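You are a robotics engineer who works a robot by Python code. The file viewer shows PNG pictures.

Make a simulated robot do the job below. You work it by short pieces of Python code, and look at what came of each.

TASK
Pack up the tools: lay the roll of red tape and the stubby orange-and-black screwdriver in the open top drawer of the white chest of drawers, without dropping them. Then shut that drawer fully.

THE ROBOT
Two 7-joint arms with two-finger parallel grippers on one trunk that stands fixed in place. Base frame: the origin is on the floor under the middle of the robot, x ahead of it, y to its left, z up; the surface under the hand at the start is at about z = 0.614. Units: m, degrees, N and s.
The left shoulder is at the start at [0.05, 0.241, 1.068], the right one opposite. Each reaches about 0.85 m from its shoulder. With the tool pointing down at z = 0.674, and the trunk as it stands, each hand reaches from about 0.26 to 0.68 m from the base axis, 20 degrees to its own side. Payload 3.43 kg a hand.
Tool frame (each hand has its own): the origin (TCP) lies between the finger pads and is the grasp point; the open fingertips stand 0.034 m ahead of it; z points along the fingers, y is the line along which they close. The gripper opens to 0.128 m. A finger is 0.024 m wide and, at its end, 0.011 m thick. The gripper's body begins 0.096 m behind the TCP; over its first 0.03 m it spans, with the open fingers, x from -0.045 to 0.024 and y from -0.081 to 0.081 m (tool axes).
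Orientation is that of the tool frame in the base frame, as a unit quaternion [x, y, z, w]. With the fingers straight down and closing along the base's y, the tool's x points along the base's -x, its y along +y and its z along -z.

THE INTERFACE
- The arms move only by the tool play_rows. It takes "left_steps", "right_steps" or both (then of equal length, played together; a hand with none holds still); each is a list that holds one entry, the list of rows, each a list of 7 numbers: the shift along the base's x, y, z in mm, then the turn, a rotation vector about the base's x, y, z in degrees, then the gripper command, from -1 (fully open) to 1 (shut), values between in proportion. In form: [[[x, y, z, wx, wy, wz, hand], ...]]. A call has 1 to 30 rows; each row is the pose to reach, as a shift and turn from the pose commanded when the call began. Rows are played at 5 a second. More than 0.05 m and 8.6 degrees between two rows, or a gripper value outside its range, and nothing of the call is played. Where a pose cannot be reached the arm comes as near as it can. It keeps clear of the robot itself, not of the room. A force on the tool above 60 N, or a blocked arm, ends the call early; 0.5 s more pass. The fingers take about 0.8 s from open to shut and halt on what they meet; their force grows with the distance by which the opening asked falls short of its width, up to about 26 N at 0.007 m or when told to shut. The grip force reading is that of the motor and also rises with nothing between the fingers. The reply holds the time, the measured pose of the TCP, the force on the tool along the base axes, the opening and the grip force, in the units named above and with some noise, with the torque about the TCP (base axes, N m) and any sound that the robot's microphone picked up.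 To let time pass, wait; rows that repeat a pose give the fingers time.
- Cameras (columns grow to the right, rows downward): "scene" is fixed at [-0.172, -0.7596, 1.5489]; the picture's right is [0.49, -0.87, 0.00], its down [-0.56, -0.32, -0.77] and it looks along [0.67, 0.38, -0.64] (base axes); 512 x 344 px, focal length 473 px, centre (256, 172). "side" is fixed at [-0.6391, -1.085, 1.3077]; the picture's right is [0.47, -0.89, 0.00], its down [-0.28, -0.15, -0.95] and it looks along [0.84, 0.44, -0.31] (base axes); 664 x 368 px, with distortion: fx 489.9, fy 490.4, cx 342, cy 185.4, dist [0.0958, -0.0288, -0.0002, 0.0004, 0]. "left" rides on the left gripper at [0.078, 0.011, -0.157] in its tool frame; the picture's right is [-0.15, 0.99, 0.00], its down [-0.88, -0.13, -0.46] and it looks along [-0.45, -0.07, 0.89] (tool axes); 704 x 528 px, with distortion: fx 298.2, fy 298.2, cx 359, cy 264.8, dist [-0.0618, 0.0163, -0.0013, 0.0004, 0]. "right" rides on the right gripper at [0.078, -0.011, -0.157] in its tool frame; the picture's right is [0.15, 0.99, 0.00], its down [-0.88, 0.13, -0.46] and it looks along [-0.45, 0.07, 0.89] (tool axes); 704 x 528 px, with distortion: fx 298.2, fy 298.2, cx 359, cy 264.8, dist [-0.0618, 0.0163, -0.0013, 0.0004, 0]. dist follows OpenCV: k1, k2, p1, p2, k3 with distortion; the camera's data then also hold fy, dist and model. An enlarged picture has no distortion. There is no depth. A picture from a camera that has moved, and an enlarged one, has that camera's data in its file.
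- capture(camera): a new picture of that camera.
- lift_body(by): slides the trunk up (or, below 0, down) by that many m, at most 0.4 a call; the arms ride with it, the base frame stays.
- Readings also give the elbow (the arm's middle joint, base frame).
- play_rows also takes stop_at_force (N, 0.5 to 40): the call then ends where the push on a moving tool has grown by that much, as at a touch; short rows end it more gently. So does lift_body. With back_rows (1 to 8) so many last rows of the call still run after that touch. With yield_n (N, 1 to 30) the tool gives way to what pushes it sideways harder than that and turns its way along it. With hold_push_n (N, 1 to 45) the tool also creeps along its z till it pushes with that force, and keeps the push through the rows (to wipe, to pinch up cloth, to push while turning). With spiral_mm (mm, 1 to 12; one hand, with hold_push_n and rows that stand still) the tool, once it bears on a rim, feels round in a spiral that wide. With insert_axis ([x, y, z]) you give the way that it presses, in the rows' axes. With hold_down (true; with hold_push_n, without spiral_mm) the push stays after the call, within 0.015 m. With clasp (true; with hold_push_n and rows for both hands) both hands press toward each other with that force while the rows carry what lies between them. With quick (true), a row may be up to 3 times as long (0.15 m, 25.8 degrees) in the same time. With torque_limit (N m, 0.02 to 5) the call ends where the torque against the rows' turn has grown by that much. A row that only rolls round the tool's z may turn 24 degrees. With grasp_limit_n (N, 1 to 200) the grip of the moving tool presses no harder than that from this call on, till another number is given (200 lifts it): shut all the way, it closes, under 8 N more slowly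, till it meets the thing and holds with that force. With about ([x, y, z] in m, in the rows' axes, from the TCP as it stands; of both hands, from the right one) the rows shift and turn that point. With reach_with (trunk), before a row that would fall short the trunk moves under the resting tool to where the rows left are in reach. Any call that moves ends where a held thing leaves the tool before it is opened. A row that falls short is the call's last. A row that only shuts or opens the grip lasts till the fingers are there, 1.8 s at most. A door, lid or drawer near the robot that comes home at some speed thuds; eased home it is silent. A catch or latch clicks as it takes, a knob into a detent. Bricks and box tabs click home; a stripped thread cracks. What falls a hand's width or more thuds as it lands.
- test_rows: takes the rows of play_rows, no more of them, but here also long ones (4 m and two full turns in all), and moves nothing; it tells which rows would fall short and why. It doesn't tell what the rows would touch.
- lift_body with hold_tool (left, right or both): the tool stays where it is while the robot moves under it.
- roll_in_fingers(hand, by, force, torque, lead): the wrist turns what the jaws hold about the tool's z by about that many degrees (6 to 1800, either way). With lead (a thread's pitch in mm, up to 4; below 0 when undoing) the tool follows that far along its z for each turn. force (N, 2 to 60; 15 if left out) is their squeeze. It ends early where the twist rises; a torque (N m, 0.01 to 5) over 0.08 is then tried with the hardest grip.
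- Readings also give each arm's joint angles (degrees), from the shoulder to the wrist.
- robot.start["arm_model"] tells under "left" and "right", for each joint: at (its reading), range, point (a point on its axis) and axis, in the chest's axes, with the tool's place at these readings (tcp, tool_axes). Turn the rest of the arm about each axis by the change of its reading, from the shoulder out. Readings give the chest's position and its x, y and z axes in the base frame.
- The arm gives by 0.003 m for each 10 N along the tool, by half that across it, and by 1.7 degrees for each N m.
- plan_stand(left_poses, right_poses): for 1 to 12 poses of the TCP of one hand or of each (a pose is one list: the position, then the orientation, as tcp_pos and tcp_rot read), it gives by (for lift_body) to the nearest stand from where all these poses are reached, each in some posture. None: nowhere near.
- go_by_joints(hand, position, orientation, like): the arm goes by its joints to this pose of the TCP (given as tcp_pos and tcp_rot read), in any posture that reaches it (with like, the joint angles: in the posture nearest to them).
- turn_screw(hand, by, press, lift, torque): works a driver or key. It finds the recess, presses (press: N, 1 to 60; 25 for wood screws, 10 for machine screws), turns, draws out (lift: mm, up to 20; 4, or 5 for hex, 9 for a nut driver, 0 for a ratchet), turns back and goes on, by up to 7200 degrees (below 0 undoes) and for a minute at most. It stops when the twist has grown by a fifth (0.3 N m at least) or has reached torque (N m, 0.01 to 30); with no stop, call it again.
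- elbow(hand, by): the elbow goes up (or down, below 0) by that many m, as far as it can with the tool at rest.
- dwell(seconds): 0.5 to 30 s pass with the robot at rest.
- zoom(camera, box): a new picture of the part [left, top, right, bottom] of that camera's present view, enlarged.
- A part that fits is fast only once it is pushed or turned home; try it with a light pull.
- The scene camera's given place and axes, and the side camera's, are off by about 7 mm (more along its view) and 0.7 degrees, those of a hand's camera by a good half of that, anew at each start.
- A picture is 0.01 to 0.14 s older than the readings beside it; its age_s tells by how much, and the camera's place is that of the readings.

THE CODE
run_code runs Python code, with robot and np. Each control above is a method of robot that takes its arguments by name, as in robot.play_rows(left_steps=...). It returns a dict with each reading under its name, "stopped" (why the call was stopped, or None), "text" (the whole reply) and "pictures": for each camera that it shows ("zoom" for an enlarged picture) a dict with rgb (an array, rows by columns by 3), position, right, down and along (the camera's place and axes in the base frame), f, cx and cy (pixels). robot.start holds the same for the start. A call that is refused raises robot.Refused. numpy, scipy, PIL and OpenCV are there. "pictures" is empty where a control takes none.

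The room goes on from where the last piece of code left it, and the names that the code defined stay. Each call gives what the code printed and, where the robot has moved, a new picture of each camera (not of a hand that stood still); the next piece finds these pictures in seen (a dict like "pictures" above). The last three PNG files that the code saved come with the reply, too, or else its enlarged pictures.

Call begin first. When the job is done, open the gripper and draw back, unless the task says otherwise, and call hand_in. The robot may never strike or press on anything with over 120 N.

Request:
begin()

```text
The code runs in /workdir/runs/start0.
t: 0.0
left_tcp_pos: [0.3012, -0.0464, 1.0097]
left_tcp_rot: [-0.001, 1.0, -0.001, 0.001]
left_force: [0.0, -0.4, 0.3]
left_torque: [-0.01, 0.0, 0.02]
left_opening: 0.1281
left_finger_force: 0.1
left_joint angles: [148.8, 1.5, -112.8, 100.6, -31.1, 70.4, -104.9]
left_elbow: [0.214, 0.2292, 1.3281]
right_tcp_pos: [0.3722, -0.3928, 1.1114]
right_tcp_rot: [-0.001, 1.0, 0.001, 0.0]
right_force: [-0.2, -0.4, -0.1]
right_torque: [0.02, -0.02, 0.01]
right_opening: 0.1279
right_finger_force: 0.1
right_joint angles: [-10.5, 126.6, 33.7, 91.7, -51.9, 105.6, -158.4]
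right_elbow: [0.104, -0.4825, 1.2547]
trunk travel left (down, up): [-0.239, 0.162]
chest position: [-0.0007, 0.0009, 1.067]
chest axes: [[1.0, 0.0, 0.0], [0.0, 1.0, 0.0], [0.0, 0.0, 1.0]]
at 0 s; pictures: scene, right, left, side
```

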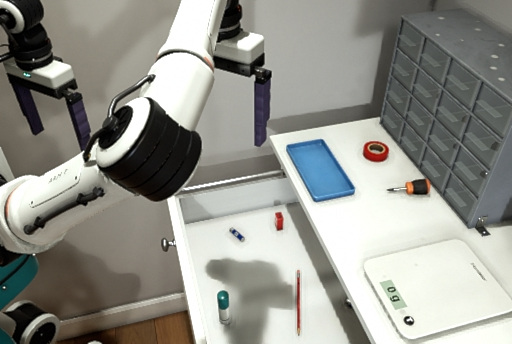

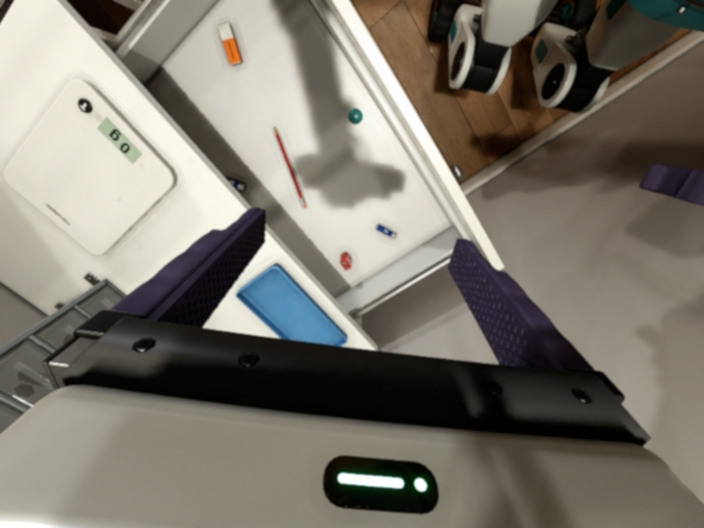

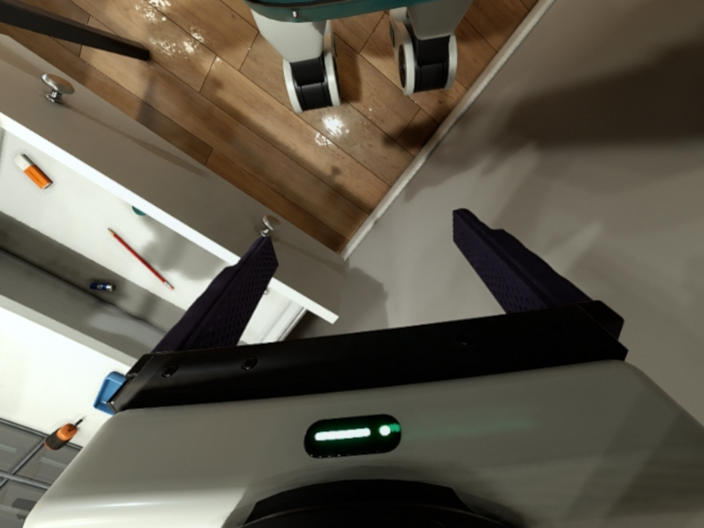

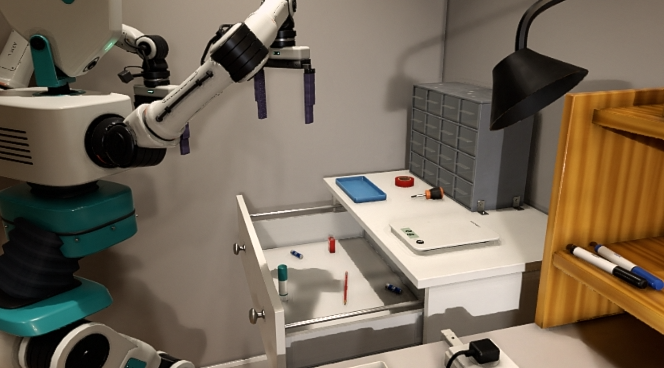

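```python
import cv2, json
from PIL import Image
print(robot.start.keys())
for k,v in robot.start['pictures'].items():
    print(k,{a:(b if a!='rgb' else b.shape) for a,b in v.items()})
print(robot.start['arm_model'])
z1=robot.zoom(camera='scene',box=[330,110,470,230])
z2=robot.zoom(camera='side',box=[320,150,480,240])
z3=robot.zoom(camera='side',box=[210,170,450,368])
```

```text
dict_keys(['stopped', 'text', 't', 'left_tcp_pos', 'left_tcp_rot', 'left_force', 'left_torque', 'left_opening', 'left_finger_force', 'left_joint angles', 'left_elbow', 'right_tcp_pos', 'right_tcp_rot', 'right_force', 'right_torque', 'right_opening', 'right_finger_force', 'right_joint angles', 'right_elbow', 'trunk travel left (down, up)', 'chest position', 'chest axes', 'pictures', 'arm_model'])
scene {'position': array([-0.172 , -0.7596,  1.5489]), 'right': array([ 0.4938, -0.8695,  0.    ]), 'down': array([-0.5601, -0.3181, -0.765 ]), 'along': array([ 0.6652,  0.3778, -0.6441]), 'f': 472.6, 'cx': 256.0, 'cy': 172.0, 'age_s': 0.09, 'rgb': (344, 512, 3)}
right {'position': array([ 0.296 , -0.4043,  1.2694]), 'right': array([-1.479e-01,  9.890e-01, -1.000e-04]), 'down': array([0.8807, 0.1318, 0.455 ]), 'along': array([ 0.45  ,  0.0672, -0.8905]), 'f': 298.2, 'cx': 359.0, 'cy': 264.8, 'fy': 298.2, 'dist': array([-0.0618,  0.0163, -0.0013,  0.0004,  0.    ]), 'model': 'radial', 'age_s': 0.092, 'rgb': (528, 704, 3)}
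left {'position': array([ 0.2248, -0.0326,  1.166 ]), 'right': array([ 1.451e-01,  9.895e-01, -3.000e-04]), 'down': array([ 0.8798, -0.1289,  0.4576]), 'along': array([ 0.4528, -0.0667, -0.8892]), 'f': 298.2, 'cx': 359.0, 'cy': 264.8, 'fy': 298.2, 'dist': array([-0.0618,  0.0163, -0.0013,  0.0004,  0.    ]), 'model': 'radial', 'age_s': 0.083, 'rgb': (528, 704, 3)}
side {'position': array([-0.6391, -1.085 ,  1.3077]), 'right': array([ 0.4654, -0.8851,  0.    ]), 'down': array([-0.2773, -0.1458, -0.9497]), 'along': array([ 0.8405,  0.442 , -0.3133]), 'f': 489.9, 'cx': 342.0, 'cy': 185.4, 'fy': 490.4, 'dist': array([ 0.0958, -0.0288, -0.0002,  0.0004,  0.    ]), 'model': 'radial', 'age_s': 0.083, 'rgb': (368, 664, 3)}
{'left': {'at': [148.82, 1.48, -112.81, 100.6, -31.09, 70.36, -104.87], 'range': [[-66.0, 170.0], [-23.0, 147.0], [-147.0, 147.0], [2.0, 144.0], [-164.0, 164.0], [-115.0, 115.0], [-172.0, 172.0]], 'point': [[0.05, 0.1768, 0.0], [0.05, 0.2412, 0.0], [0.0981, 0.2436, 0.0795], [0.2173, 0.2307, 0.2615], [0.2521, 0.1405, 0.2456], [0.3017, -0.0453, 0.1773], [0.3017, -0.0454, 0.1223]], 'axis': [[0.0, -1.0, 0.0], [-0.8556, 0.0, 0.5177], [-0.5175, -0.0259, -0.8553], [0.7835, 0.3876, -0.4858], [-0.243, 0.9105, 0.3345], [0.9663, 0.2575, 0.0011], [-0.0014, 0.0013, 1.0]], 'slides': [False, False, False, False, False, False, False], 'tcp': [0.302, -0.0456, -0.0587], 'tool_axes': [[-1.0, -0.0009, -0.0014], [-0.0009, 1.0, -0.0013], [0.0014, -0.0013, -1.0]]}, 'right': {'at': [-10.51, 126.56, 33.74, 91.71, -51.87, 105.62, -158.41], 'range': [[-66.0, 170.0], [-23.0, 147.0], [-147.0, 147.0], [2.0, 144.0], [-164.0, 164.0], [-115.0, 115.0], [-172.0, 172.0]], 'point': [[0.05, -0.1767, 0.0], [0.05, -0.2411, 0.0], [0.0601, -0.3159, 0.0545], [0.1017, -0.4836, 0.1873], [0.1903, -0.4654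, 0.225], [0.373, -0.393, 0.28], [0.373, -0.393, 0.225]], 'axis': [[0.0, -1.0, 0.0], [-0.9832, 0.0, 0.1824], [0.1086, -0.8033, 0.5856], [-0.4243, 0.4953, 0.7581], [0.8953, 0.3546, 0.2695], [-0.3684, 0.9297, 0.0009], [-0.0001, 0.0009, -1.0]], 'slides': [False, False, False, False, False, False, False], 'tcp': [0.3729, -0.3928, 0.044], 'tool_axes': [[-1.0, -0.0005, 0.0001], [-0.0005, 1.0, 0.0009], [-0.0001, 0.0009, -1.0]]}}
at 0 s; pictures: 002_zoom.png, 003_zoom.png, 004_zoom.png
```

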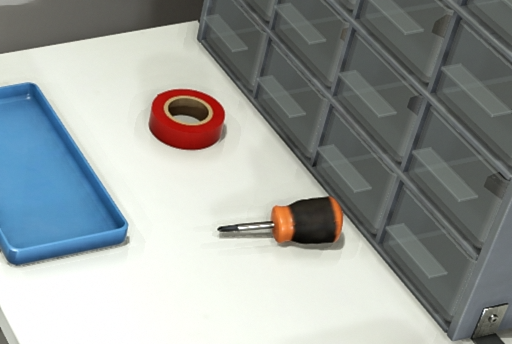

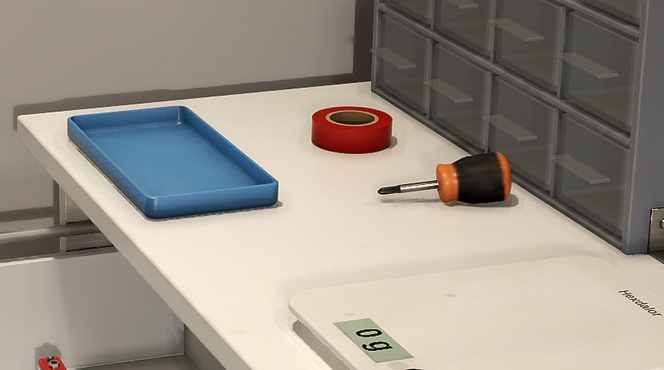

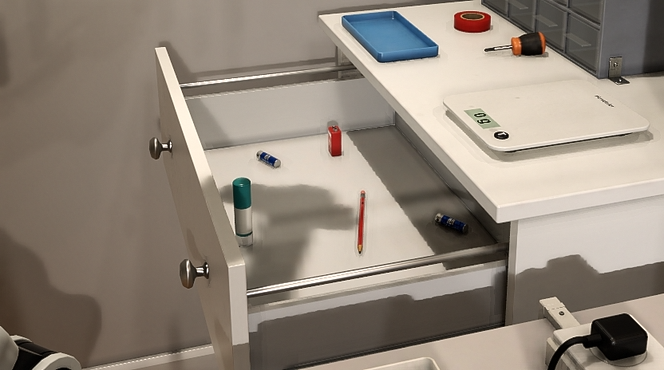

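```python
from scipy.spatial.transform import Rotation as R
np.set_printoptions(precision=4,suppress=True)
def Kd(c):
    K=np.array([[c['f'],0,c['cx']],[0,c.get('fy',c['f']),c['cy']],[0,0,1.]])
    d=np.array(c.get('dist',np.zeros(5)),float)
    return K,d
def ray(c,u,v):
    K,d=Kd(c)
    x,y=cv2.undistortPoints(np.array([[[u,v]]],float),K,d)[0,0]
    r=np.array(c['right'])*x+np.array(c['down'])*y+np.array(c['along'])
    return np.array(c['position']),r/np.linalg.norm(r)
def onz(c,u,v,z):
    p,r=ray(c,u,v); return p+r*(z-p[2])/r[2]
def tri(*obs):
    A=np.zeros((3,3));b=np.zeros(3);L=[]
    for c,u,v in obs:
        p,r=ray(c,u,v);M=np.eye(3)-np.outer(r,r);A+=M;b+=M@p;L.append((p,M))
    X=np.linalg.solve(A,b)
    return X,[round(float(np.linalg.norm(M@(X-p))),4) for p,M in L]
def proj(c,P):
    K,d=Kd(c);Rm=np.array([c['right'],c['down'],c['along']])
    Q=(np.atleast_2d(P)-c['position'])@Rm.T
    return cv2.projectPoints(Q.astype(float),np.zeros(3),np.zeros(3),K,d)[0][:,0]
S=robot.start['pictures']
Z1=z1['pictures']['zoom'];Z2=z2['pictures']['zoom'];Z3=z3['pictures']['zoom']
print('tape top',tri((Z1,188,107),(Z2,352,117)))
print('sd tip',tri((Z1,218,229),(Z2,378,191),(S['left'],82,419)))
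print('sd end',tri((Z1,341,218),(Z2,510,176)))
print('top corner far',tri((S['scene'],270,135),(Z2,17,117)))
print('glue top',tri((S['scene'],222,295),(Z3,241,181),(S['right'],355,115)))
print('sharp',tri((S['scene'],279,214),(Z3,334,127),(S['right'],346,259)))
print('pencil tip',tri((S['scene'],298,335),(Z3,360,254),(S['right'],275,127),(S['left'],109,229)))
print('pencil end',tri((S['scene'],299,271),(Z3,363,191),(S['right'],304,206),(S['left'],173,288)))
print('knob far',tri((S['scene'],165,244),(Z3,154,148),(S['left'],270,222)))
print('knob near',tri((Z3,186,273),(S['left'],57,82)))
print('front top corner far',tri((S['scene'],170,197),(Z3,160,48),(S['left'],335,319),(S['right'],500,268)))
for k,v in S.items(): Image.fromarray(v['rgb']).resize((v['rgb'].shape[1]*2,v['rgb'].shape[0]*2),Image.LANCZOS).save(f's_{k}.png') if k!='left' else None
```

```text
tape top (array([ 0.8087, -0.5533,  0.8269]), [0.0007, 0.0007])
sd tip (array([ 0.6559, -0.6294,  0.8266]), [0.0071, 0.0027, 0.006])
sd end (array([ 0.7259, -0.707 ,  0.8277]), [0.0003, 0.0003])
top corner far (array([ 0.7535, -0.2783,  0.8021]), [0.0007, 0.0007])
glue top (array([ 0.3017, -0.4107,  0.7135]), [0.0064, 0.0051, 0.0038])
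sharp (array([ 0.5974, -0.3908,  0.6739]), [0.0131, 0.0076, 0.0095])
pencil tip (array([ 0.3506, -0.5681,  0.6155]), [0.0078, 0.0053, 0.0078, 0.0027])
pencil end (array([ 0.5042, -0.4952,  0.6185]), [0.0081, 0.0033, 0.0076, 0.0055])
knob far (array([ 0.3691, -0.2042,  0.6891]), [0.0068, 0.0045, 0.0035])
knob near (array([ 0.1153, -0.4596,  0.6839]), [0.0019, 0.0019])
front top corner far (array([ 0.5008, -0.12  ,  0.7729]), [0.0501, 0.0191, 0.0152, 0.019])
at 0 s; pictures: s_scene.png, s_right.png, s_side.png
```

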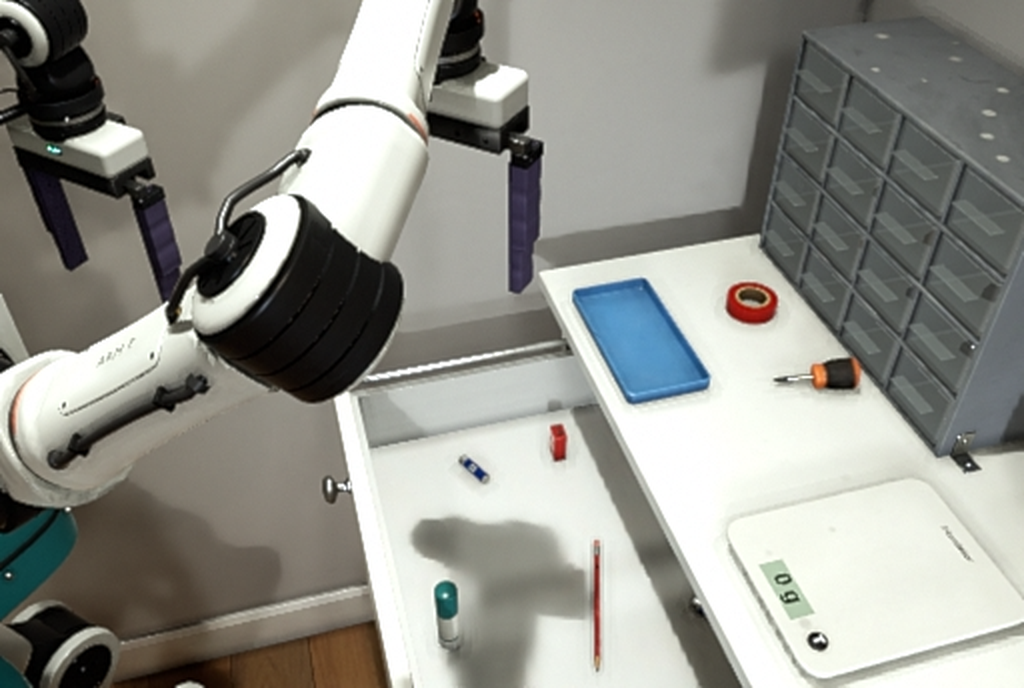

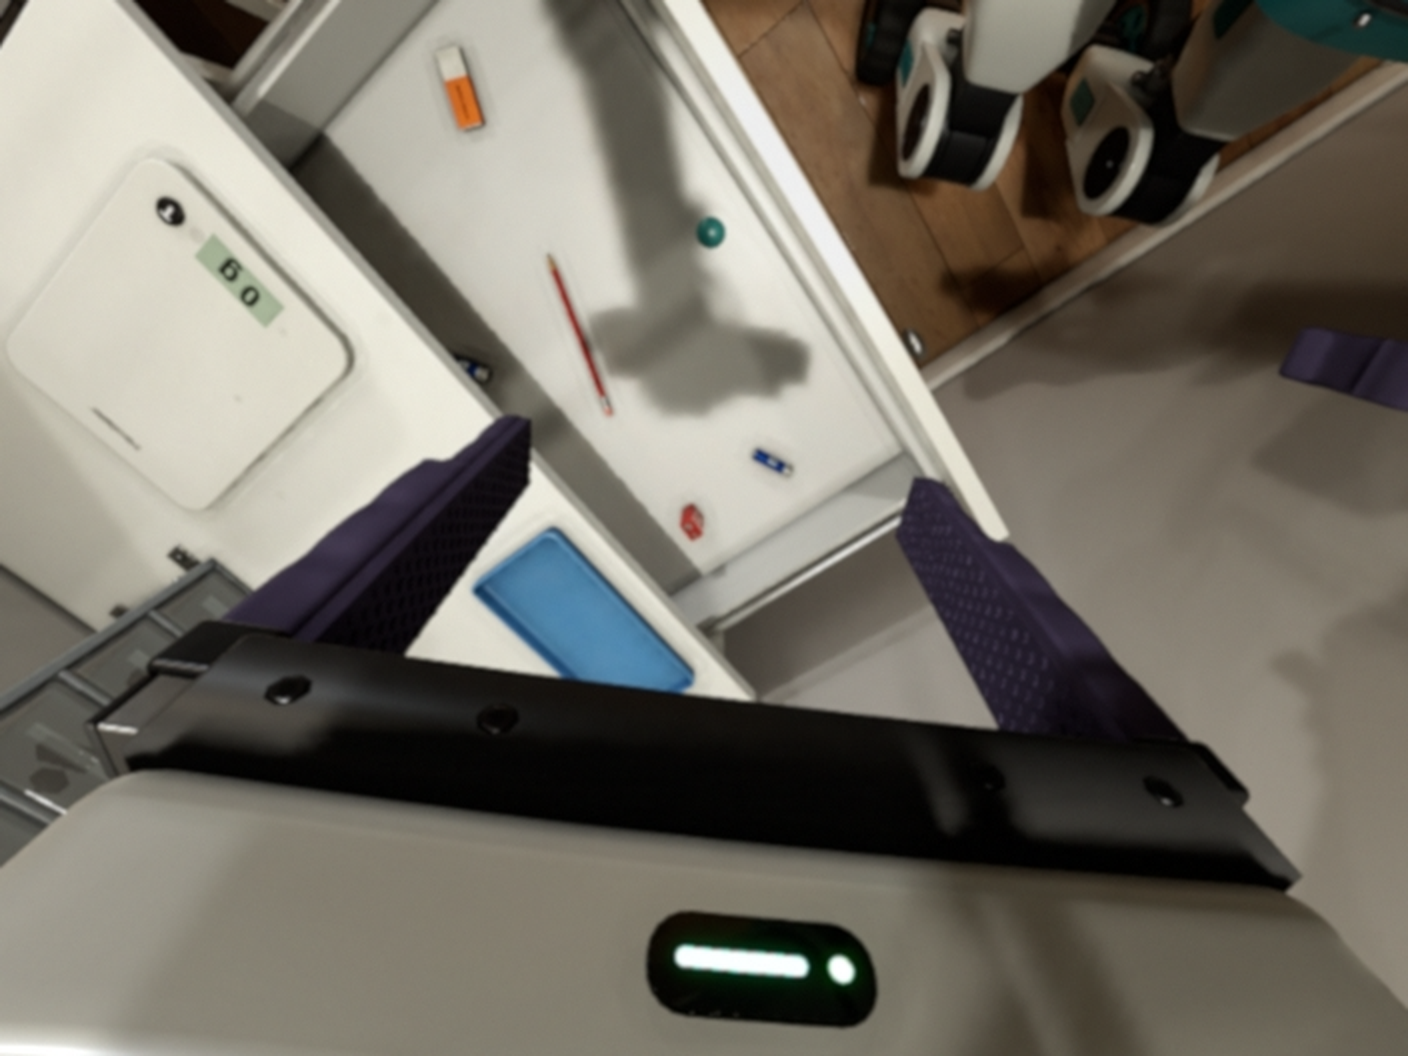

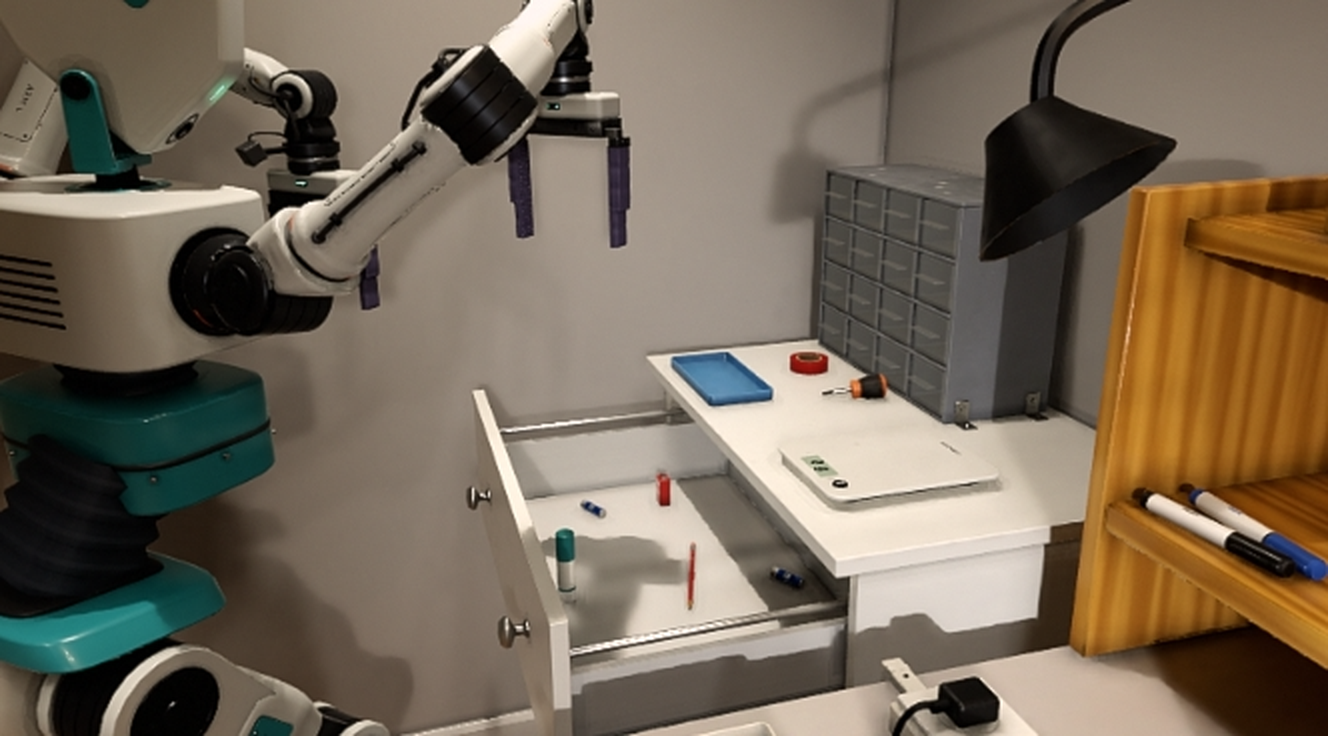

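```python
last=robot.start
def pose(h,r=None):
    r=r or last
    return np.array(r[h+'_tcp_pos']),R.from_quat(r[h+'_tcp_rot'])
def ori(az,tilt,roll=0):
    # fingers lean 'tilt' deg from straight down toward azimuth az; camera (tool +x) on the far/top side
    a,t=np.radians([az,tilt])
    z=np.array([np.sin(t)*np.cos(a),np.sin(t)*np.sin(a),-np.cos(t)])
    x=np.array([np.cos(t)*np.cos(a),np.cos(t)*np.sin(a),np.sin(t)])
    return R.from_matrix(np.array([x,np.cross(z,x),z]).T)*R.from_rotvec([0,0,np.radians(roll)])
grip={'left':-1,'right':-1}
def mkrows(h,P,Q=None,g=None,step=0.02,astep=6,ease=False,n=None):
    p0,q0=pose(h)
    Q=q0 if Q is None else Q
    g=grip[h] if g is None else g
    d=np.array(P)-p0; w=(Q*q0.inv()).as_rotvec()
    n=n or int(max(1,np.ceil(np.linalg.norm(d)/step*(1.5 if ease else 1)),np.ceil(np.degrees(np.linalg.norm(w))/astep*(1.5 if ease else 1))))
    s=np.arange(1,n+1)/n
    if ease: s=3*s*s-2*s**3
    return [list(map(float,np.r_[d*1000*k,np.degrees(w)*k,g])) for k in s]
def show(r,h='right'):
    p,q=pose(h,r)
    print('t',r['t'],'stop',r['stopped'],'pos',p,'z',q.as_matrix()[:,2],'F',r[h+'_force'],'T',r[h+'_torque'],'open',r[h+'_opening'],'gf',r[h+'_finger_force'],'j',r[h+'_joint angles'],'elbow',r[h+'_elbow'],'chest',r['chest position'])
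    ex=[l for l in r['text'].split('\n') if not l.startswith(('left_','right_','t:','chest','trunk'))]
    if ex: print('  >>',ex)
def play(h,rows,**kw):
    global last
    r=robot.play_rows(**{h+'_steps':[rows]},**kw); last=r; grip[h]=rows[-1][6]; show(r,h); return r
def move(h,P,Q=None,g=None,step=0.02,astep=6,ease=False,n=None,**kw):
    rows=mkrows(h,P,Q,g,step,astep,ease,n)
    assert len(rows)<=30,len(rows)
    return play(h,rows,**kw)
AM=robot.start['arm_model']
def fk(h,j,chest):
    m=AM[h];Rr=R.identity();t=np.zeros(3);pts=[]
    for i in range(7):
        p=np.array(m['point'][i]);a=np.array(m['axis'][i]);a=a/np.linalg.norm(a)
        pts.append(Rr.apply(p)+t)
        Ri=R.from_rotvec(a*np.radians(j[i]-m['at'][i]))
        t=t+Rr.apply(p-Ri.apply(p));Rr=Rr*Ri
    pts.append(Rr.apply(m['tcp'])+t)
    return np.array(pts)+chest,Rr*R.from_matrix(np.array(m['tool_axes']).T)
for P in ([0.80,-0.55,0.83],[0.78,-0.55,0.83],[0.71,-0.69,0.83]):
    az=np.degrees(np.arctan2(P[1]+0.241,P[0]-0.05))
    for t in (30,40,45,50,55,60,65,70):
        r=robot.plan_stand(right_poses=[list(P)+list(ori(az,t).as_quat())])
        print(P,round(az),t,r['text'])
```

```text
[0.8, -0.55, 0.83] -22 30 by: None
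[0.8, -0.55, 0.83] -22 40 by: None
[0.8, -0.55, 0.83] -22 45 by: None
[0.8, -0.55, 0.83] -22 50 by: None
[0.8, -0.55, 0.83] -22 55 by: None
[0.8, -0.55, 0.83] -22 60 by: None
[0.8, -0.55, 0.83] -22 65 by: None
[0.8, -0.55, 0.83] -22 70 by: None
[0.78, -0.55, 0.83] -23 30 by: None
[0.78, -0.55, 0.83] -23 40 by: None
[0.78, -0.55, 0.83] -23 45 by: None
[0.78, -0.55, 0.83] -23 50 by: None
[0.78, -0.55, 0.83] -23 55 by: None
[0.78, -0.55, 0.83] -23 60 by: None
[0.78, -0.55, 0.83] -23 65 by: -0.1
[0.78, -0.55, 0.83] -23 70 by: -0.1
[0.71, -0.69, 0.83] -34 30 by: None
[0.71, -0.69, 0.83] -34 40 by: None
[0.71, -0.69, 0.83] -34 45 by: None
[0.71, -0.69, 0.83] -34 50 by: None
[0.71, -0.69, 0.83] -34 55 by: None
[0.71, -0.69, 0.83] -34 60 by: None
[0.71, -0.69, 0.83] -34 65 by: None
[0.71, -0.69, 0.83] -34 70 by: -0.1
at 0 s; pictures: scene, side
```

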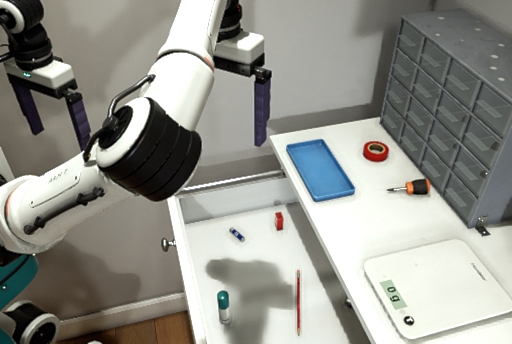

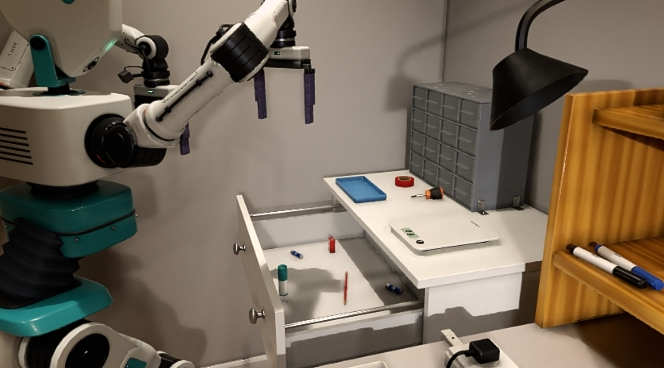

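```python
p0,q0=pose('right')
rows=[[0,0,0,0,0,-float(a),-1] for a in np.linspace(0,205,11)[1:]]
print(robot.test_rows(right_steps=[rows])['text'])
```

```text
every row is in reach
at 0 s; pictures: scene, side
```

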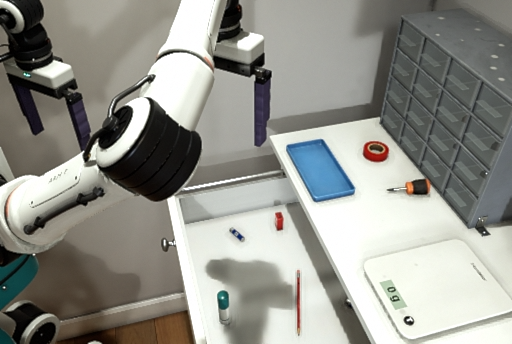

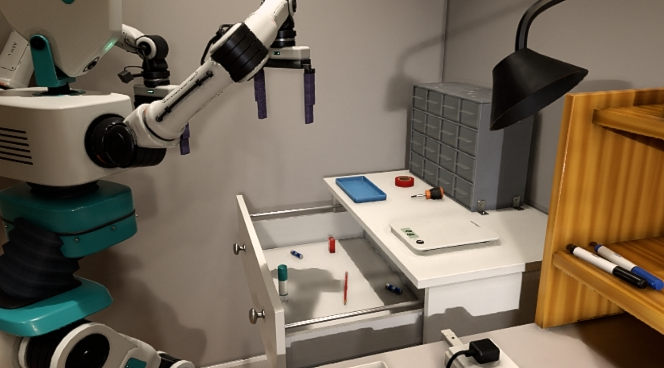

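```python
rows=[[0,0,0,0,0,-float(a),-1] for a in np.linspace(0,205,16)[1:]]
r=play('right',rows)
V0=robot.capture(camera='right')['pictures']['right']
rows=mkrows('right',[0.56,-0.48,1.02],ori(-27,55))
print(len(rows),robot.test_rows(right_steps=[rows])['text'])
```

```text
t 3.5 stop None pos [ 0.3737 -0.3944  1.1108] z [-0.0015  0.0024 -1.    ] F [0.2, -0.5, 0.4] T [0.04, 0.0, -0.01] open 0.1279 gf 0.1 j [-3.4, 136.7, 17.0, 91.6, -42.5, 97.1, 39.0] elbow [0.0828, -0.4509, 1.2936] chest [-0.0006, 0.0007, 1.0668]
  >> ["right joints allow a turn about the tool's z of: [140.0, -220.0]"]
12 every row is in reach
at 4 s; pictures: scene, right, side
```

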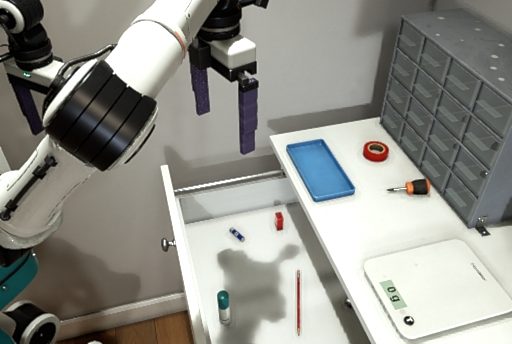

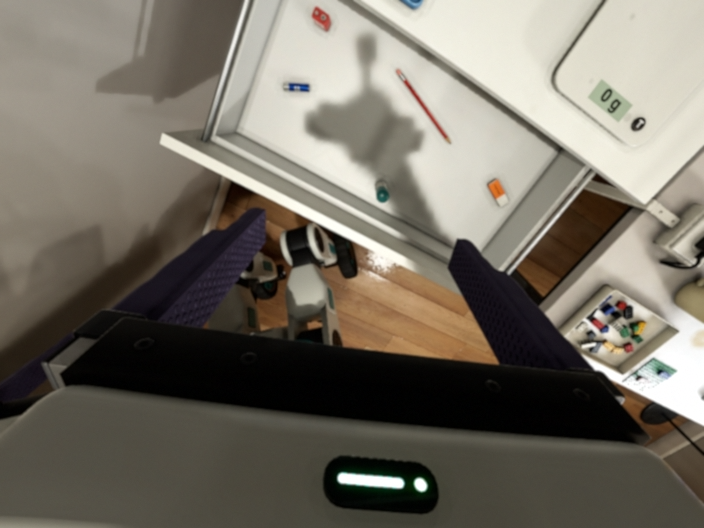

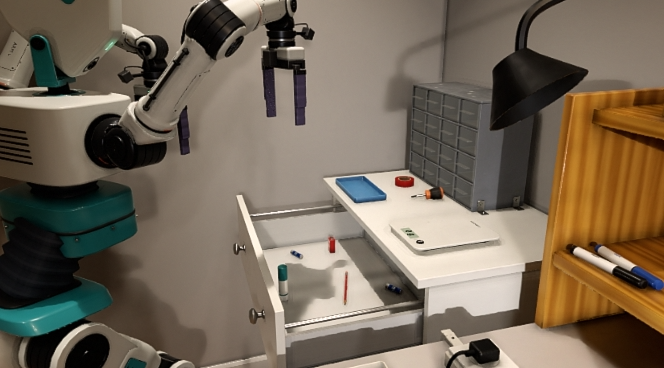

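```python
r=move('right',[0.56,-0.48,1.02],ori(-27,55),ease=True)
V1=robot.capture(camera='right')['pictures']['right']
```

```text
t 7.3 stop None pos [ 0.5596 -0.4779  1.0211] z [ 0.7295 -0.3713 -0.5744] F [0.7, 0.2, 0.8] T [0.0, -0.04, 0.02] open 0.1279 gf 0.0 j [-14.5, 127.1, 8.3, 111.0, -118.1, 46.3, 83.8] elbow [0.1171, -0.4858, 1.246] chest [0.0008, -0.0, 1.0689]
  >> ["right joints allow a turn about the tool's z of: [100.0, -270.0]"]
at 7 s; pictures: scene, right, side
```

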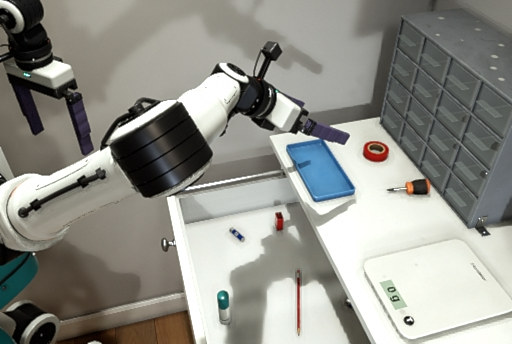

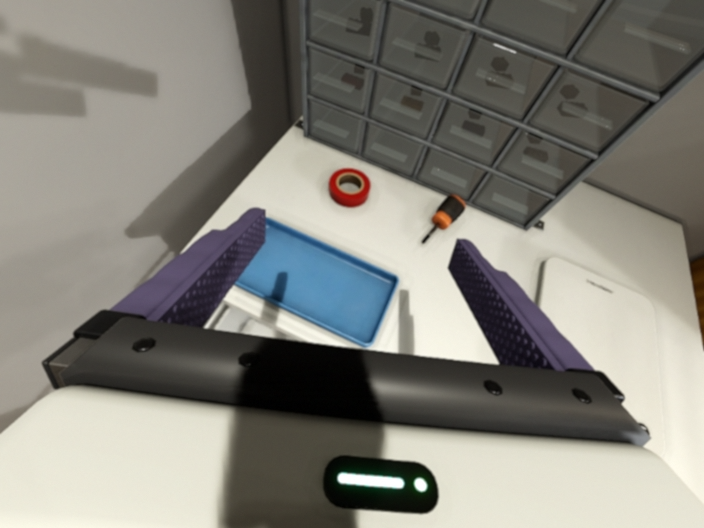

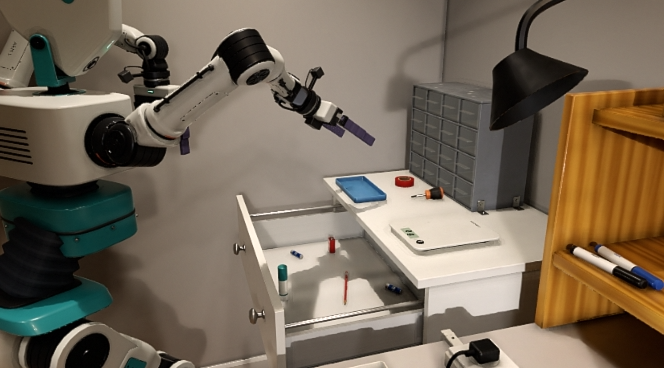

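```python
A1=robot.zoom(camera='right',box=[310,140,490,275])['pictures']['zoom']
r=move('right',[0.64,-0.55,0.94],ori(-27,48),ease=True)
V2=robot.capture(camera='right')['pictures']['right']
uv=proj(V2,[[0.80,-0.55,0.82],[0.70,-0.68,0.82]]);print(uv)
c=uv.mean(0)
A2=robot.zoom(camera='right',box=[int(c[0]-140),int(c[1]-105),int(c[0]+140),int(c[1]+105)])['pictures']['zoom']
```

```text
t 10.0 stop None pos [ 0.639  -0.5521  0.9381] z [ 0.6584 -0.3419 -0.6705] F [-0.5, -0.5, 0.0] T [-0.02, -0.01, -0.04] open 0.1279 gf 0.0 j [-42.5, 131.1, 15.9, 80.6, -99.7, 30.8, 64.3] elbow [0.204, -0.4715, 1.2093] chest [0.0008, -0.0, 1.069]
  >> ["right joints allow a turn about the tool's z of: [110.0, -240.0]"]
[[296.0239 172.6795]
 [435.6366 216.8256]]
at 10 s; pictures: scene, right, side, 039_zoom.png, 042_zoom.png
```

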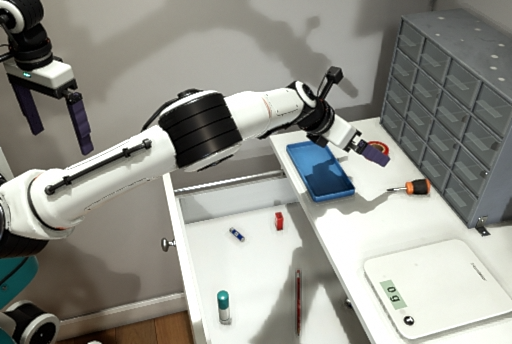

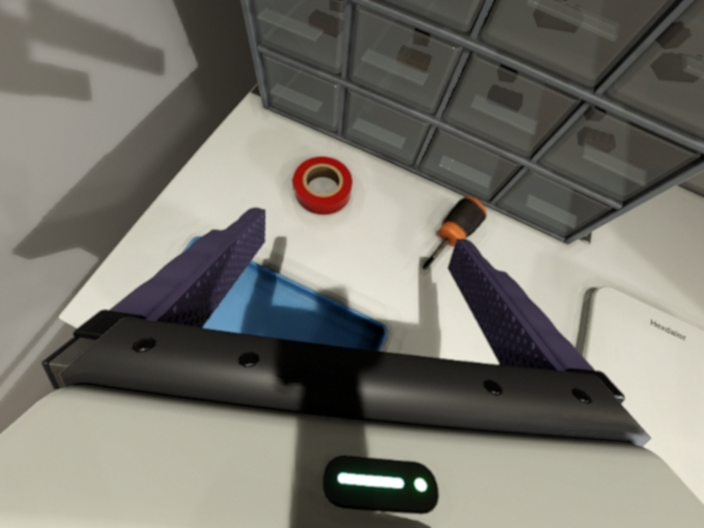

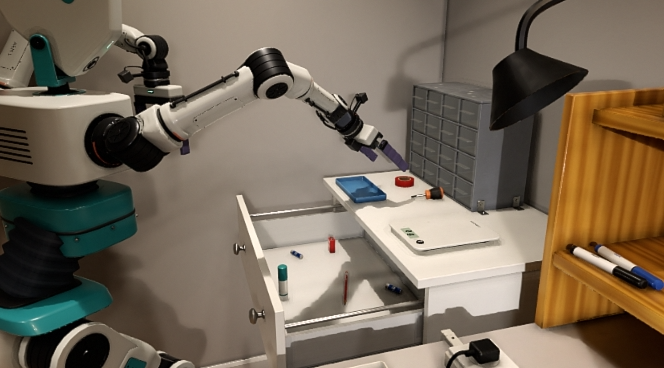

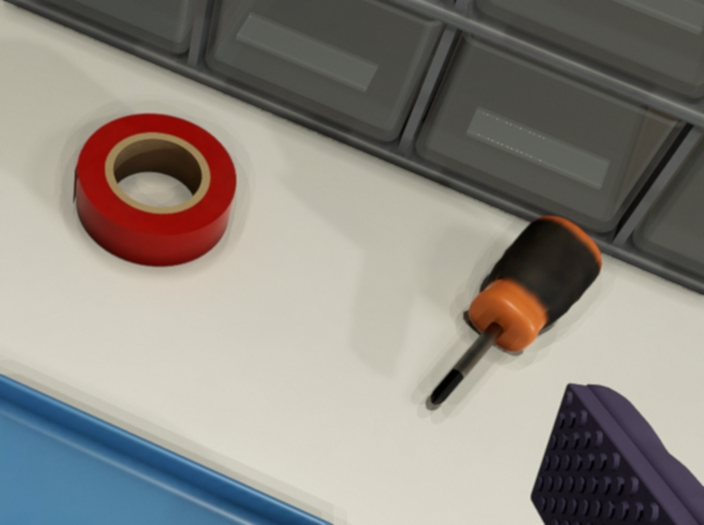

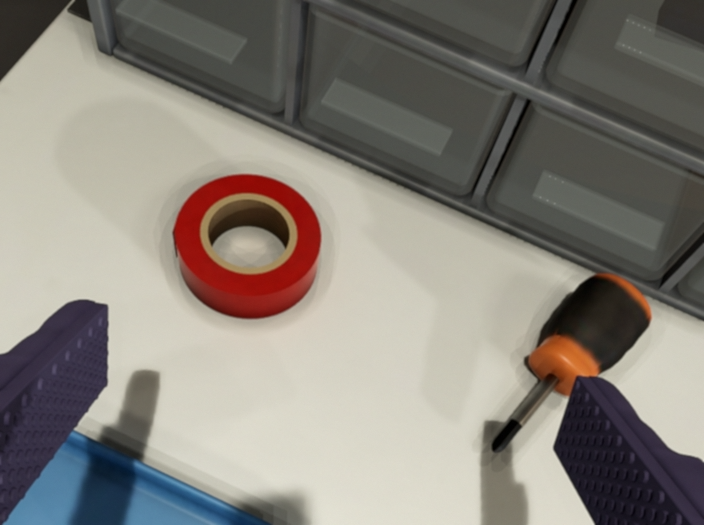

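```python
from scipy.optimize import least_squares
Sc,Sd,Sr,Sl=S['scene'],S['side'],S['right'],S['left']
for c in (Sc,Z1): c['grp']='scene'
for c in (Sd,Z2,Z3): c['grp']='side'
for c in (Sr,V0,V1,V2,A1,A2): c['grp']='right'
Sl['grp']='left'
OBS={
'tape':[(Z1,188,107),(Z2,352,117),(A1,157,173),(A2,249,233)],
'sdtip':[(Z1,218,229),(Z2,378,191),(A1,434,403),(A2,495,449),(Sl,82,419)],
'sdneck':[(Z1,274,226),(Z2,438,184),(A1,496,329),(A2,552,379)],
'glue':[(Sc,222,294),(Z3,241,180),(Sr,355,115),(V0,382,197)],
'ptip':[(Sc,298,335),(Z3,360,254),(Sr,275,127),(Sl,109,229),(V0,451,143)],
'pend':[(Sc,299,271),(Z3,363,191),(Sr,304,206),(Sl,173,288),(V0,398,70)],
'btn':[(Sc,409,320),(Z3,501,135),(Sr,85,105),(V0,639,124)],
'fcorner':[(Sc,160,166),(Z3,155,48),(V0,161,141),(Sl,338,317),(Sr,504,267)],
'knobfar':[(Sc,165,244),(Z3,154,148),(Sl,270,222)],
'knobnear':[(Z3,186,273),(Sl,57,82)],
'topfar':[(Sc,270,135),(Z2,17,117),(V2,59,318),(Sr,378,350)],
'topnear':[(Z3,497,208),(V0,645,205)],
'orgR':[(Z1,453,338),(Z2,627,253),(V1,526,230),(V2,567,242)],
'orgL':[(Z1,199,39),(Z2,373,91),(V1,306,137),(V2,267,109)],
'batt':[(Sc,237,235),(Z3,268,159),(Sr,386,231),(V0,297,87)],
}
G=['scene','side','right','left']
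def corr(c,e):
    M=np.array([c['right'],c['down'],c['along']]).T
    M2=M@R.from_rotvec(e[3:]).as_matrix()
    d=dict(c);d['position']=np.array(c['position'])+M@e[:3];d['right'],d['down'],d['along']=M2.T
    return d
def solve(OBS):
    names=list(OBS);x0=np.r_[np.zeros(24),np.concatenate([tri(*OBS[n])[0] for n in names])]
    def res(x,v=False):
        out=[]
        for i,g in enumerate(G):
            s=1 if i<2 else 0.55
            out+=list(x[6*i:6*i+3]/(np.array([.005,.005,.009])*s))+list(x[6*i+3:6*i+6]/(np.radians(.5)*s))
        for k,n in enumerate(names):
            P=x[24+3*k:27+3*k];ee=[]
            for c,u,vv in OBS[n]:
                i=G.index(c['grp']);e=proj(corr(c,x[6*i:6*i+6]),P)[0]-[u,vv]
                sg=max(1.0,c['f']/450)
                out+=list(e/sg);ee.append(np.round(e/sg,1).tolist())
            if v: print(n,P,ee)
        return np.array(out)
    s=least_squares(res,x0,loss='soft_l1',x_scale=0.01);res(s.x,True)
    E={g:s.x[6*i:6*i+6] for i,g in enumerate(G)}
    for g in G: print(g,E[g][:3],np.degrees(E[g][3:]))
    return E,{n:s.x[24+3*k:27+3*k] for k,n in enumerate(names)}
E,PT=solve(OBS)
```

```text
tape [ 0.7661 -0.5683  0.8424] [[-0.0, 0.4], [-0.2, -0.2], [0.1, 0.1], [-0.1, -0.1]]
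sdtip [ 0.647  -0.6352  0.8298] [[0.2, -0.2], [0.2, -0.0], [-0.3, -0.2], [0.2, 0.2], [0.1, -0.1]]
sdneck [ 0.6677 -0.6714  0.8332] [[-0.3, -0.4], [-0.1, 0.3], [-0.6, 0.6], [0.6, -0.4]]
glue [ 0.2991 -0.4142  0.7134] [[0.1, 0.1], [-0.2, -0.1], [0.6, 0.3], [0.9, -0.1]]
ptip [ 0.3453 -0.574   0.6188] [[0.4, 0.1], [-0.3, -0.4], [-0.3, -0.1], [-0.2, -0.6], [-0.9, -0.6]]
pend [ 0.4994 -0.5008  0.6195] [[-0.4, -0.1], [0.1, 0.9], [0.5, 0.1], [-0.8, 0.2], [-0.1, -0.3]]
btn [ 0.3365 -0.769   0.8428] [[0.1, 0.2], [0.1, -0.5], [0.3, -0.3], [0.1, -0.2]]
fcorner [ 0.4995 -0.1103  0.7926] [[1.0, -0.6], [0.4, 0.1], [-0.4, 1.2], [0.5, -0.2], [-1.1, -0.1]]
knobfar [ 0.3628 -0.2112  0.69  ] [[-0.4, 0.3], [0.4, -0.2], [0.0, 0.1]]
knobnear [ 0.1086 -0.4639  0.6898] [[-0.5, 0.3], [-0.2, 0.3]]
topfar [ 0.7096 -0.3036  0.8194] [[-0.6, 0.7], [-0.0, -0.2], [0.1, 0.1], [-0.1, 1.0]]
topnear [ 0.2028 -0.812   0.8208] [[0.0, -0.0], [-0.0, 0.0]]
orgR [ 0.6236 -0.8173  0.8238] [[0.1, -0.0], [0.1, -0.1], [-0.3, -0.2], [0.1, 0.2]]
orgL [ 0.8963 -0.539   0.8242] [[0.1, 0.2], [-0.0, -0.1], [0.2, 0.3], [-0.2, -0.2]]
batt [ 0.5264 -0.31    0.6207] [[-0.0, -0.7], [0.2, 0.3], [-0.1, -0.6], [-0.1, -0.1]]
scene [ 0.0013  0.002  -0.0003] [-0.5329  0.1224  0.1092]
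side [-0.0014 -0.0009 -0.0019] [-0.0132  0.0236  0.0371]
right [ 0.0003  0.0005 -0.0005] [-0.0021 -0.1722 -0.7305]
left [-0.0009 -0.0002 -0.0051] [ 0.082  -0.4727 -0.0526]
at 10 s; pictures: none, as the robot has not moved
```

```python
def C(c,g=None): return corr(c,E[g or c.get('grp','right')])
U=np.array([0.7071,-0.7071,0]);W=np.array([0.7071,0.7071,0])
def uw(P): return np.array([P@U,P@W,P[2]])
def xyz(u,w,z): return U*u+W*w+np.array([0,0,z])
for n,P in PT.items(): print(n,uw(P))
print('tape dia',np.linalg.norm(onz(C(A2),175,235,.8424)-onz(C(A2),321,240,.8424)),'hole',np.linalg.norm(onz(C(A2),209,233,.8424)-onz(C(A2),289,235,.8424)))
a=onz(C(A2),564,300,.838);b=onz(C(A2),628,350,.838);print('handle sides',a,b,np.linalg.norm(a-b),(a+b)/2)
e=tri((C(Z1),342,218),(C(Z2),511,176),(C(A2),628,291));print('end',e,uw(e[0]))
for nm,o in {'trayA':[(Z1,126,224),(Z2,277,181),(V1,398,276),(V2,387,325)],'trayB':[(Z1,9,251),(Z2,147,197),(V1,367,345)],'trayC':[(Z1,35,83),(Z2,185,106)]}.items():
    t=tri(*[(C(c),u,v) for c,u,v in o]);print(nm,t,uw(t[0]))
print('org top R',tri((C(Sd),484,104),(C(V1),690,72)))
print('scale corner',uw(onz(C(V2),597,289,.843)),uw(onz(C(V0),556,75,.843)))
for nm,P in (('tape',[0.766,-0.568,0.835]),('tape',[0.757,-0.564,0.84]),('sd',[0.682,-0.697,0.84]),('sd',[0.676,-0.688,0.845])):
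    az0=np.degrees(np.arctan2(P[1]+0.241,P[0]-0.05))
    for az in ([az0] if nm=='tape' else [az0,-45,-52,-60]):
        print(nm,P,round(az),[(t,robot.plan_stand(right_poses=[list(P)+list(ori(az,t).as_quat())])['text']) for t in (50,55,60,65,70,75)])
```

```text
tape [0.9436 0.1399 0.8424]
sdtip [0.9067 0.0083 0.8298]
sdneck [ 0.9469 -0.0027  0.8332]
glue [ 0.5043 -0.0814  0.7134]
ptip [ 0.6501 -0.1617  0.6188]
pend [ 0.7072 -0.001   0.6195]
btn [ 0.7817 -0.3058  0.8428]
fcorner [0.4312 0.2752 0.7926]
knobfar [0.4059 0.1072 0.69  ]
knobnear [ 0.4048 -0.2512  0.6898]
topfar [0.7164 0.2871 0.8194]
topnear [ 0.7176 -0.4307  0.8208]
orgR [ 1.0189 -0.137   0.8238]
orgL [1.0149 0.2527 0.8242]
batt [0.5914 0.153  0.6207]
tape dia 0.06094266355115918 hole 0.03347084760122193
handle sides [ 0.6989 -0.6906  0.838 ] [ 0.6683 -0.7071  0.838 ] 0.034783141092228236 [ 0.6836 -0.6989  0.838 ]
end (array([ 0.6924, -0.7173,  0.8412]), [0.0007, 0.0011, 0.0015]) [ 0.9968 -0.0176  0.8412]
trayA (array([ 0.6062, -0.5745,  0.8403]), [0.0018, 0.0006, 0.0012, 0.0012]) [0.8349 0.0224 0.8403]
trayB (array([ 0.5385, -0.5057,  0.837 ]), [0.0018, 0.001, 0.0013]) [0.7383 0.0232 0.837 ]
trayC (array([ 0.7393, -0.4395,  0.8394]), [0.0001, 0.0001]) [0.8335 0.212  0.8394]
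org top R (array([ 0.6301, -0.8159,  1.0916]), [0.0212, 0.0212])
scale corner [ 0.9635 -0.1647  0.843 ] [ 0.7662 -0.1668  0.843 ]
tape [0.766, -0.568, 0.835] -25 [(50, 'by: None'), (55, 'by: None'), (60, 'by: None'), (65, 'by: -0.1'), (70, 'by: -0.1'), (75, 'by: -0.1')]
tape [0.757, -0.564, 0.84] -25 [(50, 'by: None'), (55, 'by: None'), (60, 'by: -0.1'), (65, 'by: -0.1'), (70, 'by: -0.1'), (75, 'by: -0.1')]
sd [0.682, -0.697, 0.84] -36 [(50, 'by: None'), (55, 'by: None'), (60, 'by: -0.1'), (65, 'by: -0.1'), (70, 'by: -0.1'), (75, 'by: -0.1')]
sd [0.682, -0.697, 0.84] -45 [(50, 'by: None'), (55, 'by: None'), (60, 'by: -0.1'), (65, 'by: -0.1'), (70, 'by: -0.1'), (75, 'by: -0.1')]
sd [0.682, -0.697, 0.84] -52 [(50, 'by: None'), (55, 'by: None'), (60, 'by: None'), (65, 'by: -0.1'), (70, 'by: -0.1'), (75, 'by: -0.1')]
sd [0.682, -0.697, 0.84] -60 [(50, 'by: None'), (55, 'by: None'), (60, 'by: None'), (65, 'by: None'), (70, 'by: None'), (75, 'by: -0.2')]
sd [0.676, -0.688, 0.845] -36 [(50, 'by: None'), (55, 'by: -0.1'), (60, 'by: -0.1'), (65, 'by: -0.1'), (70, 'by: -0.1'), (75, 'by: -0.1')]
sd [0.676, -0.688, 0.845] -45 [(50, 'by: None'), (55, 'by: -0.1'), (60, 'by: -0.1'), (65, 'by: -0.1'), (70, 'by: -0.1'), (75, 'by: -0.1')]
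sd [0.676, -0.688, 0.845] -52 [(50, 'by: None'), (55, 'by: None'), (60, 'by: -0.1'), (65, 'by: -0.1'), (70, 'by: -0.1'), (75, 'by: -0.1')]
sd [0.676, -0.688, 0.845] -60 [(50, 'by: None'), (55, 'by: None'), (60, 'by: None'), (65, 'by: None'), (70, 'by: -0.1'), (75, 'by: -0.1')]
at 10 s; pictures: scene, side
```

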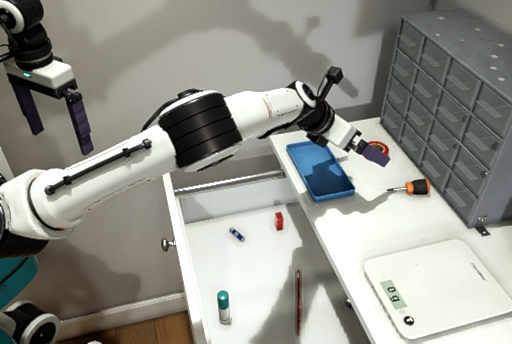

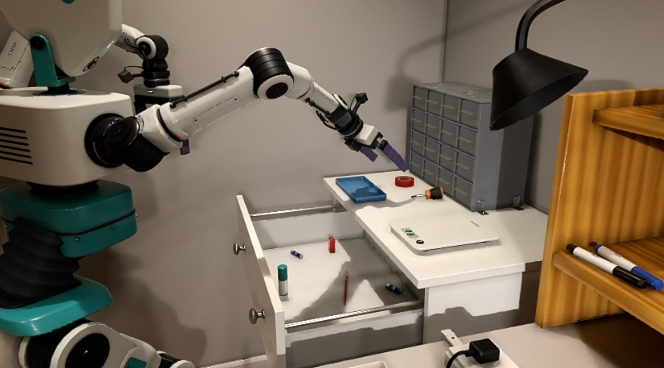

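```python
def gv(op): return float(np.clip(1-2*op/0.128,-1,1))
def hd(az): return np.array([np.cos(np.radians(az)),np.sin(np.radians(az)),0])
r=move('right',[0.66,-0.52,0.94],ori(-25,58),g=gv(0.095),ease=True)
last=robot.lift_body(by=-0.09,hold_tool='right');show(last);show(last,'left')
T=PT['tape'].copy()
Pg=np.r_[(T-0.015*hd(-25))[:2],0.853]
Ppre=Pg-0.02*hd(-25)+[0,0,0.045]
rows=mkrows('right',Ppre,ori(-25,58),n=3)+mkrows('right',Pg,ori(-25,58),n=1)
print(Pg,robot.test_rows(right_steps=[rows])['text'])
```

```text
t 11.0 stop None pos [ 0.6614 -0.5182  0.9408] z [ 0.7701 -0.3603 -0.5264] F [-0.4, 0.3, -0.5] T [0.03, -0.04, 0.01] open 0.095 gf 0.1 j [-46.0, 131.1, 19.2, 86.7, -131.9, 31.4, 94.2] elbow [0.2123, -0.4672, 1.1989] chest [0.0008, 0.0001, 1.0686]
  >> ["right joints allow a turn about the tool's z of: [100.0, -290.0]"]
t 12.8 stop None pos [ 0.6602 -0.5183  0.9419] z [ 0.771  -0.3616 -0.5243] F [-0.1, -0.5, 0.8] T [-0.01, -0.02, 0.02] open 0.095 gf 0.0 j [-34.0, 135.8, 14.4, 84.6, -109.1, 30.7, 75.3] elbow [0.1933, -0.4542, 1.1564] chest [-0.0011, -0.0006, 0.9805]
t 12.8 stop None pos [ 0.3022 -0.0448  0.9194] z [ 0.002 -0.002 -1.   ] F [-0.1, -0.5, 0.4] T [0.03, -0.06, 0.0] open 0.1281 gf 0.1 j [148.8, 1.4, -112.9, 100.7, -31.2, 70.1, -104.8] elbow [0.2179, 0.2305, 1.2422] chest [-0.0011, -0.0006, 0.9805]
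[ 0.7525 -0.562   0.853 ] every row is in reach
at 13 s; pictures: scene, right, left, side
```

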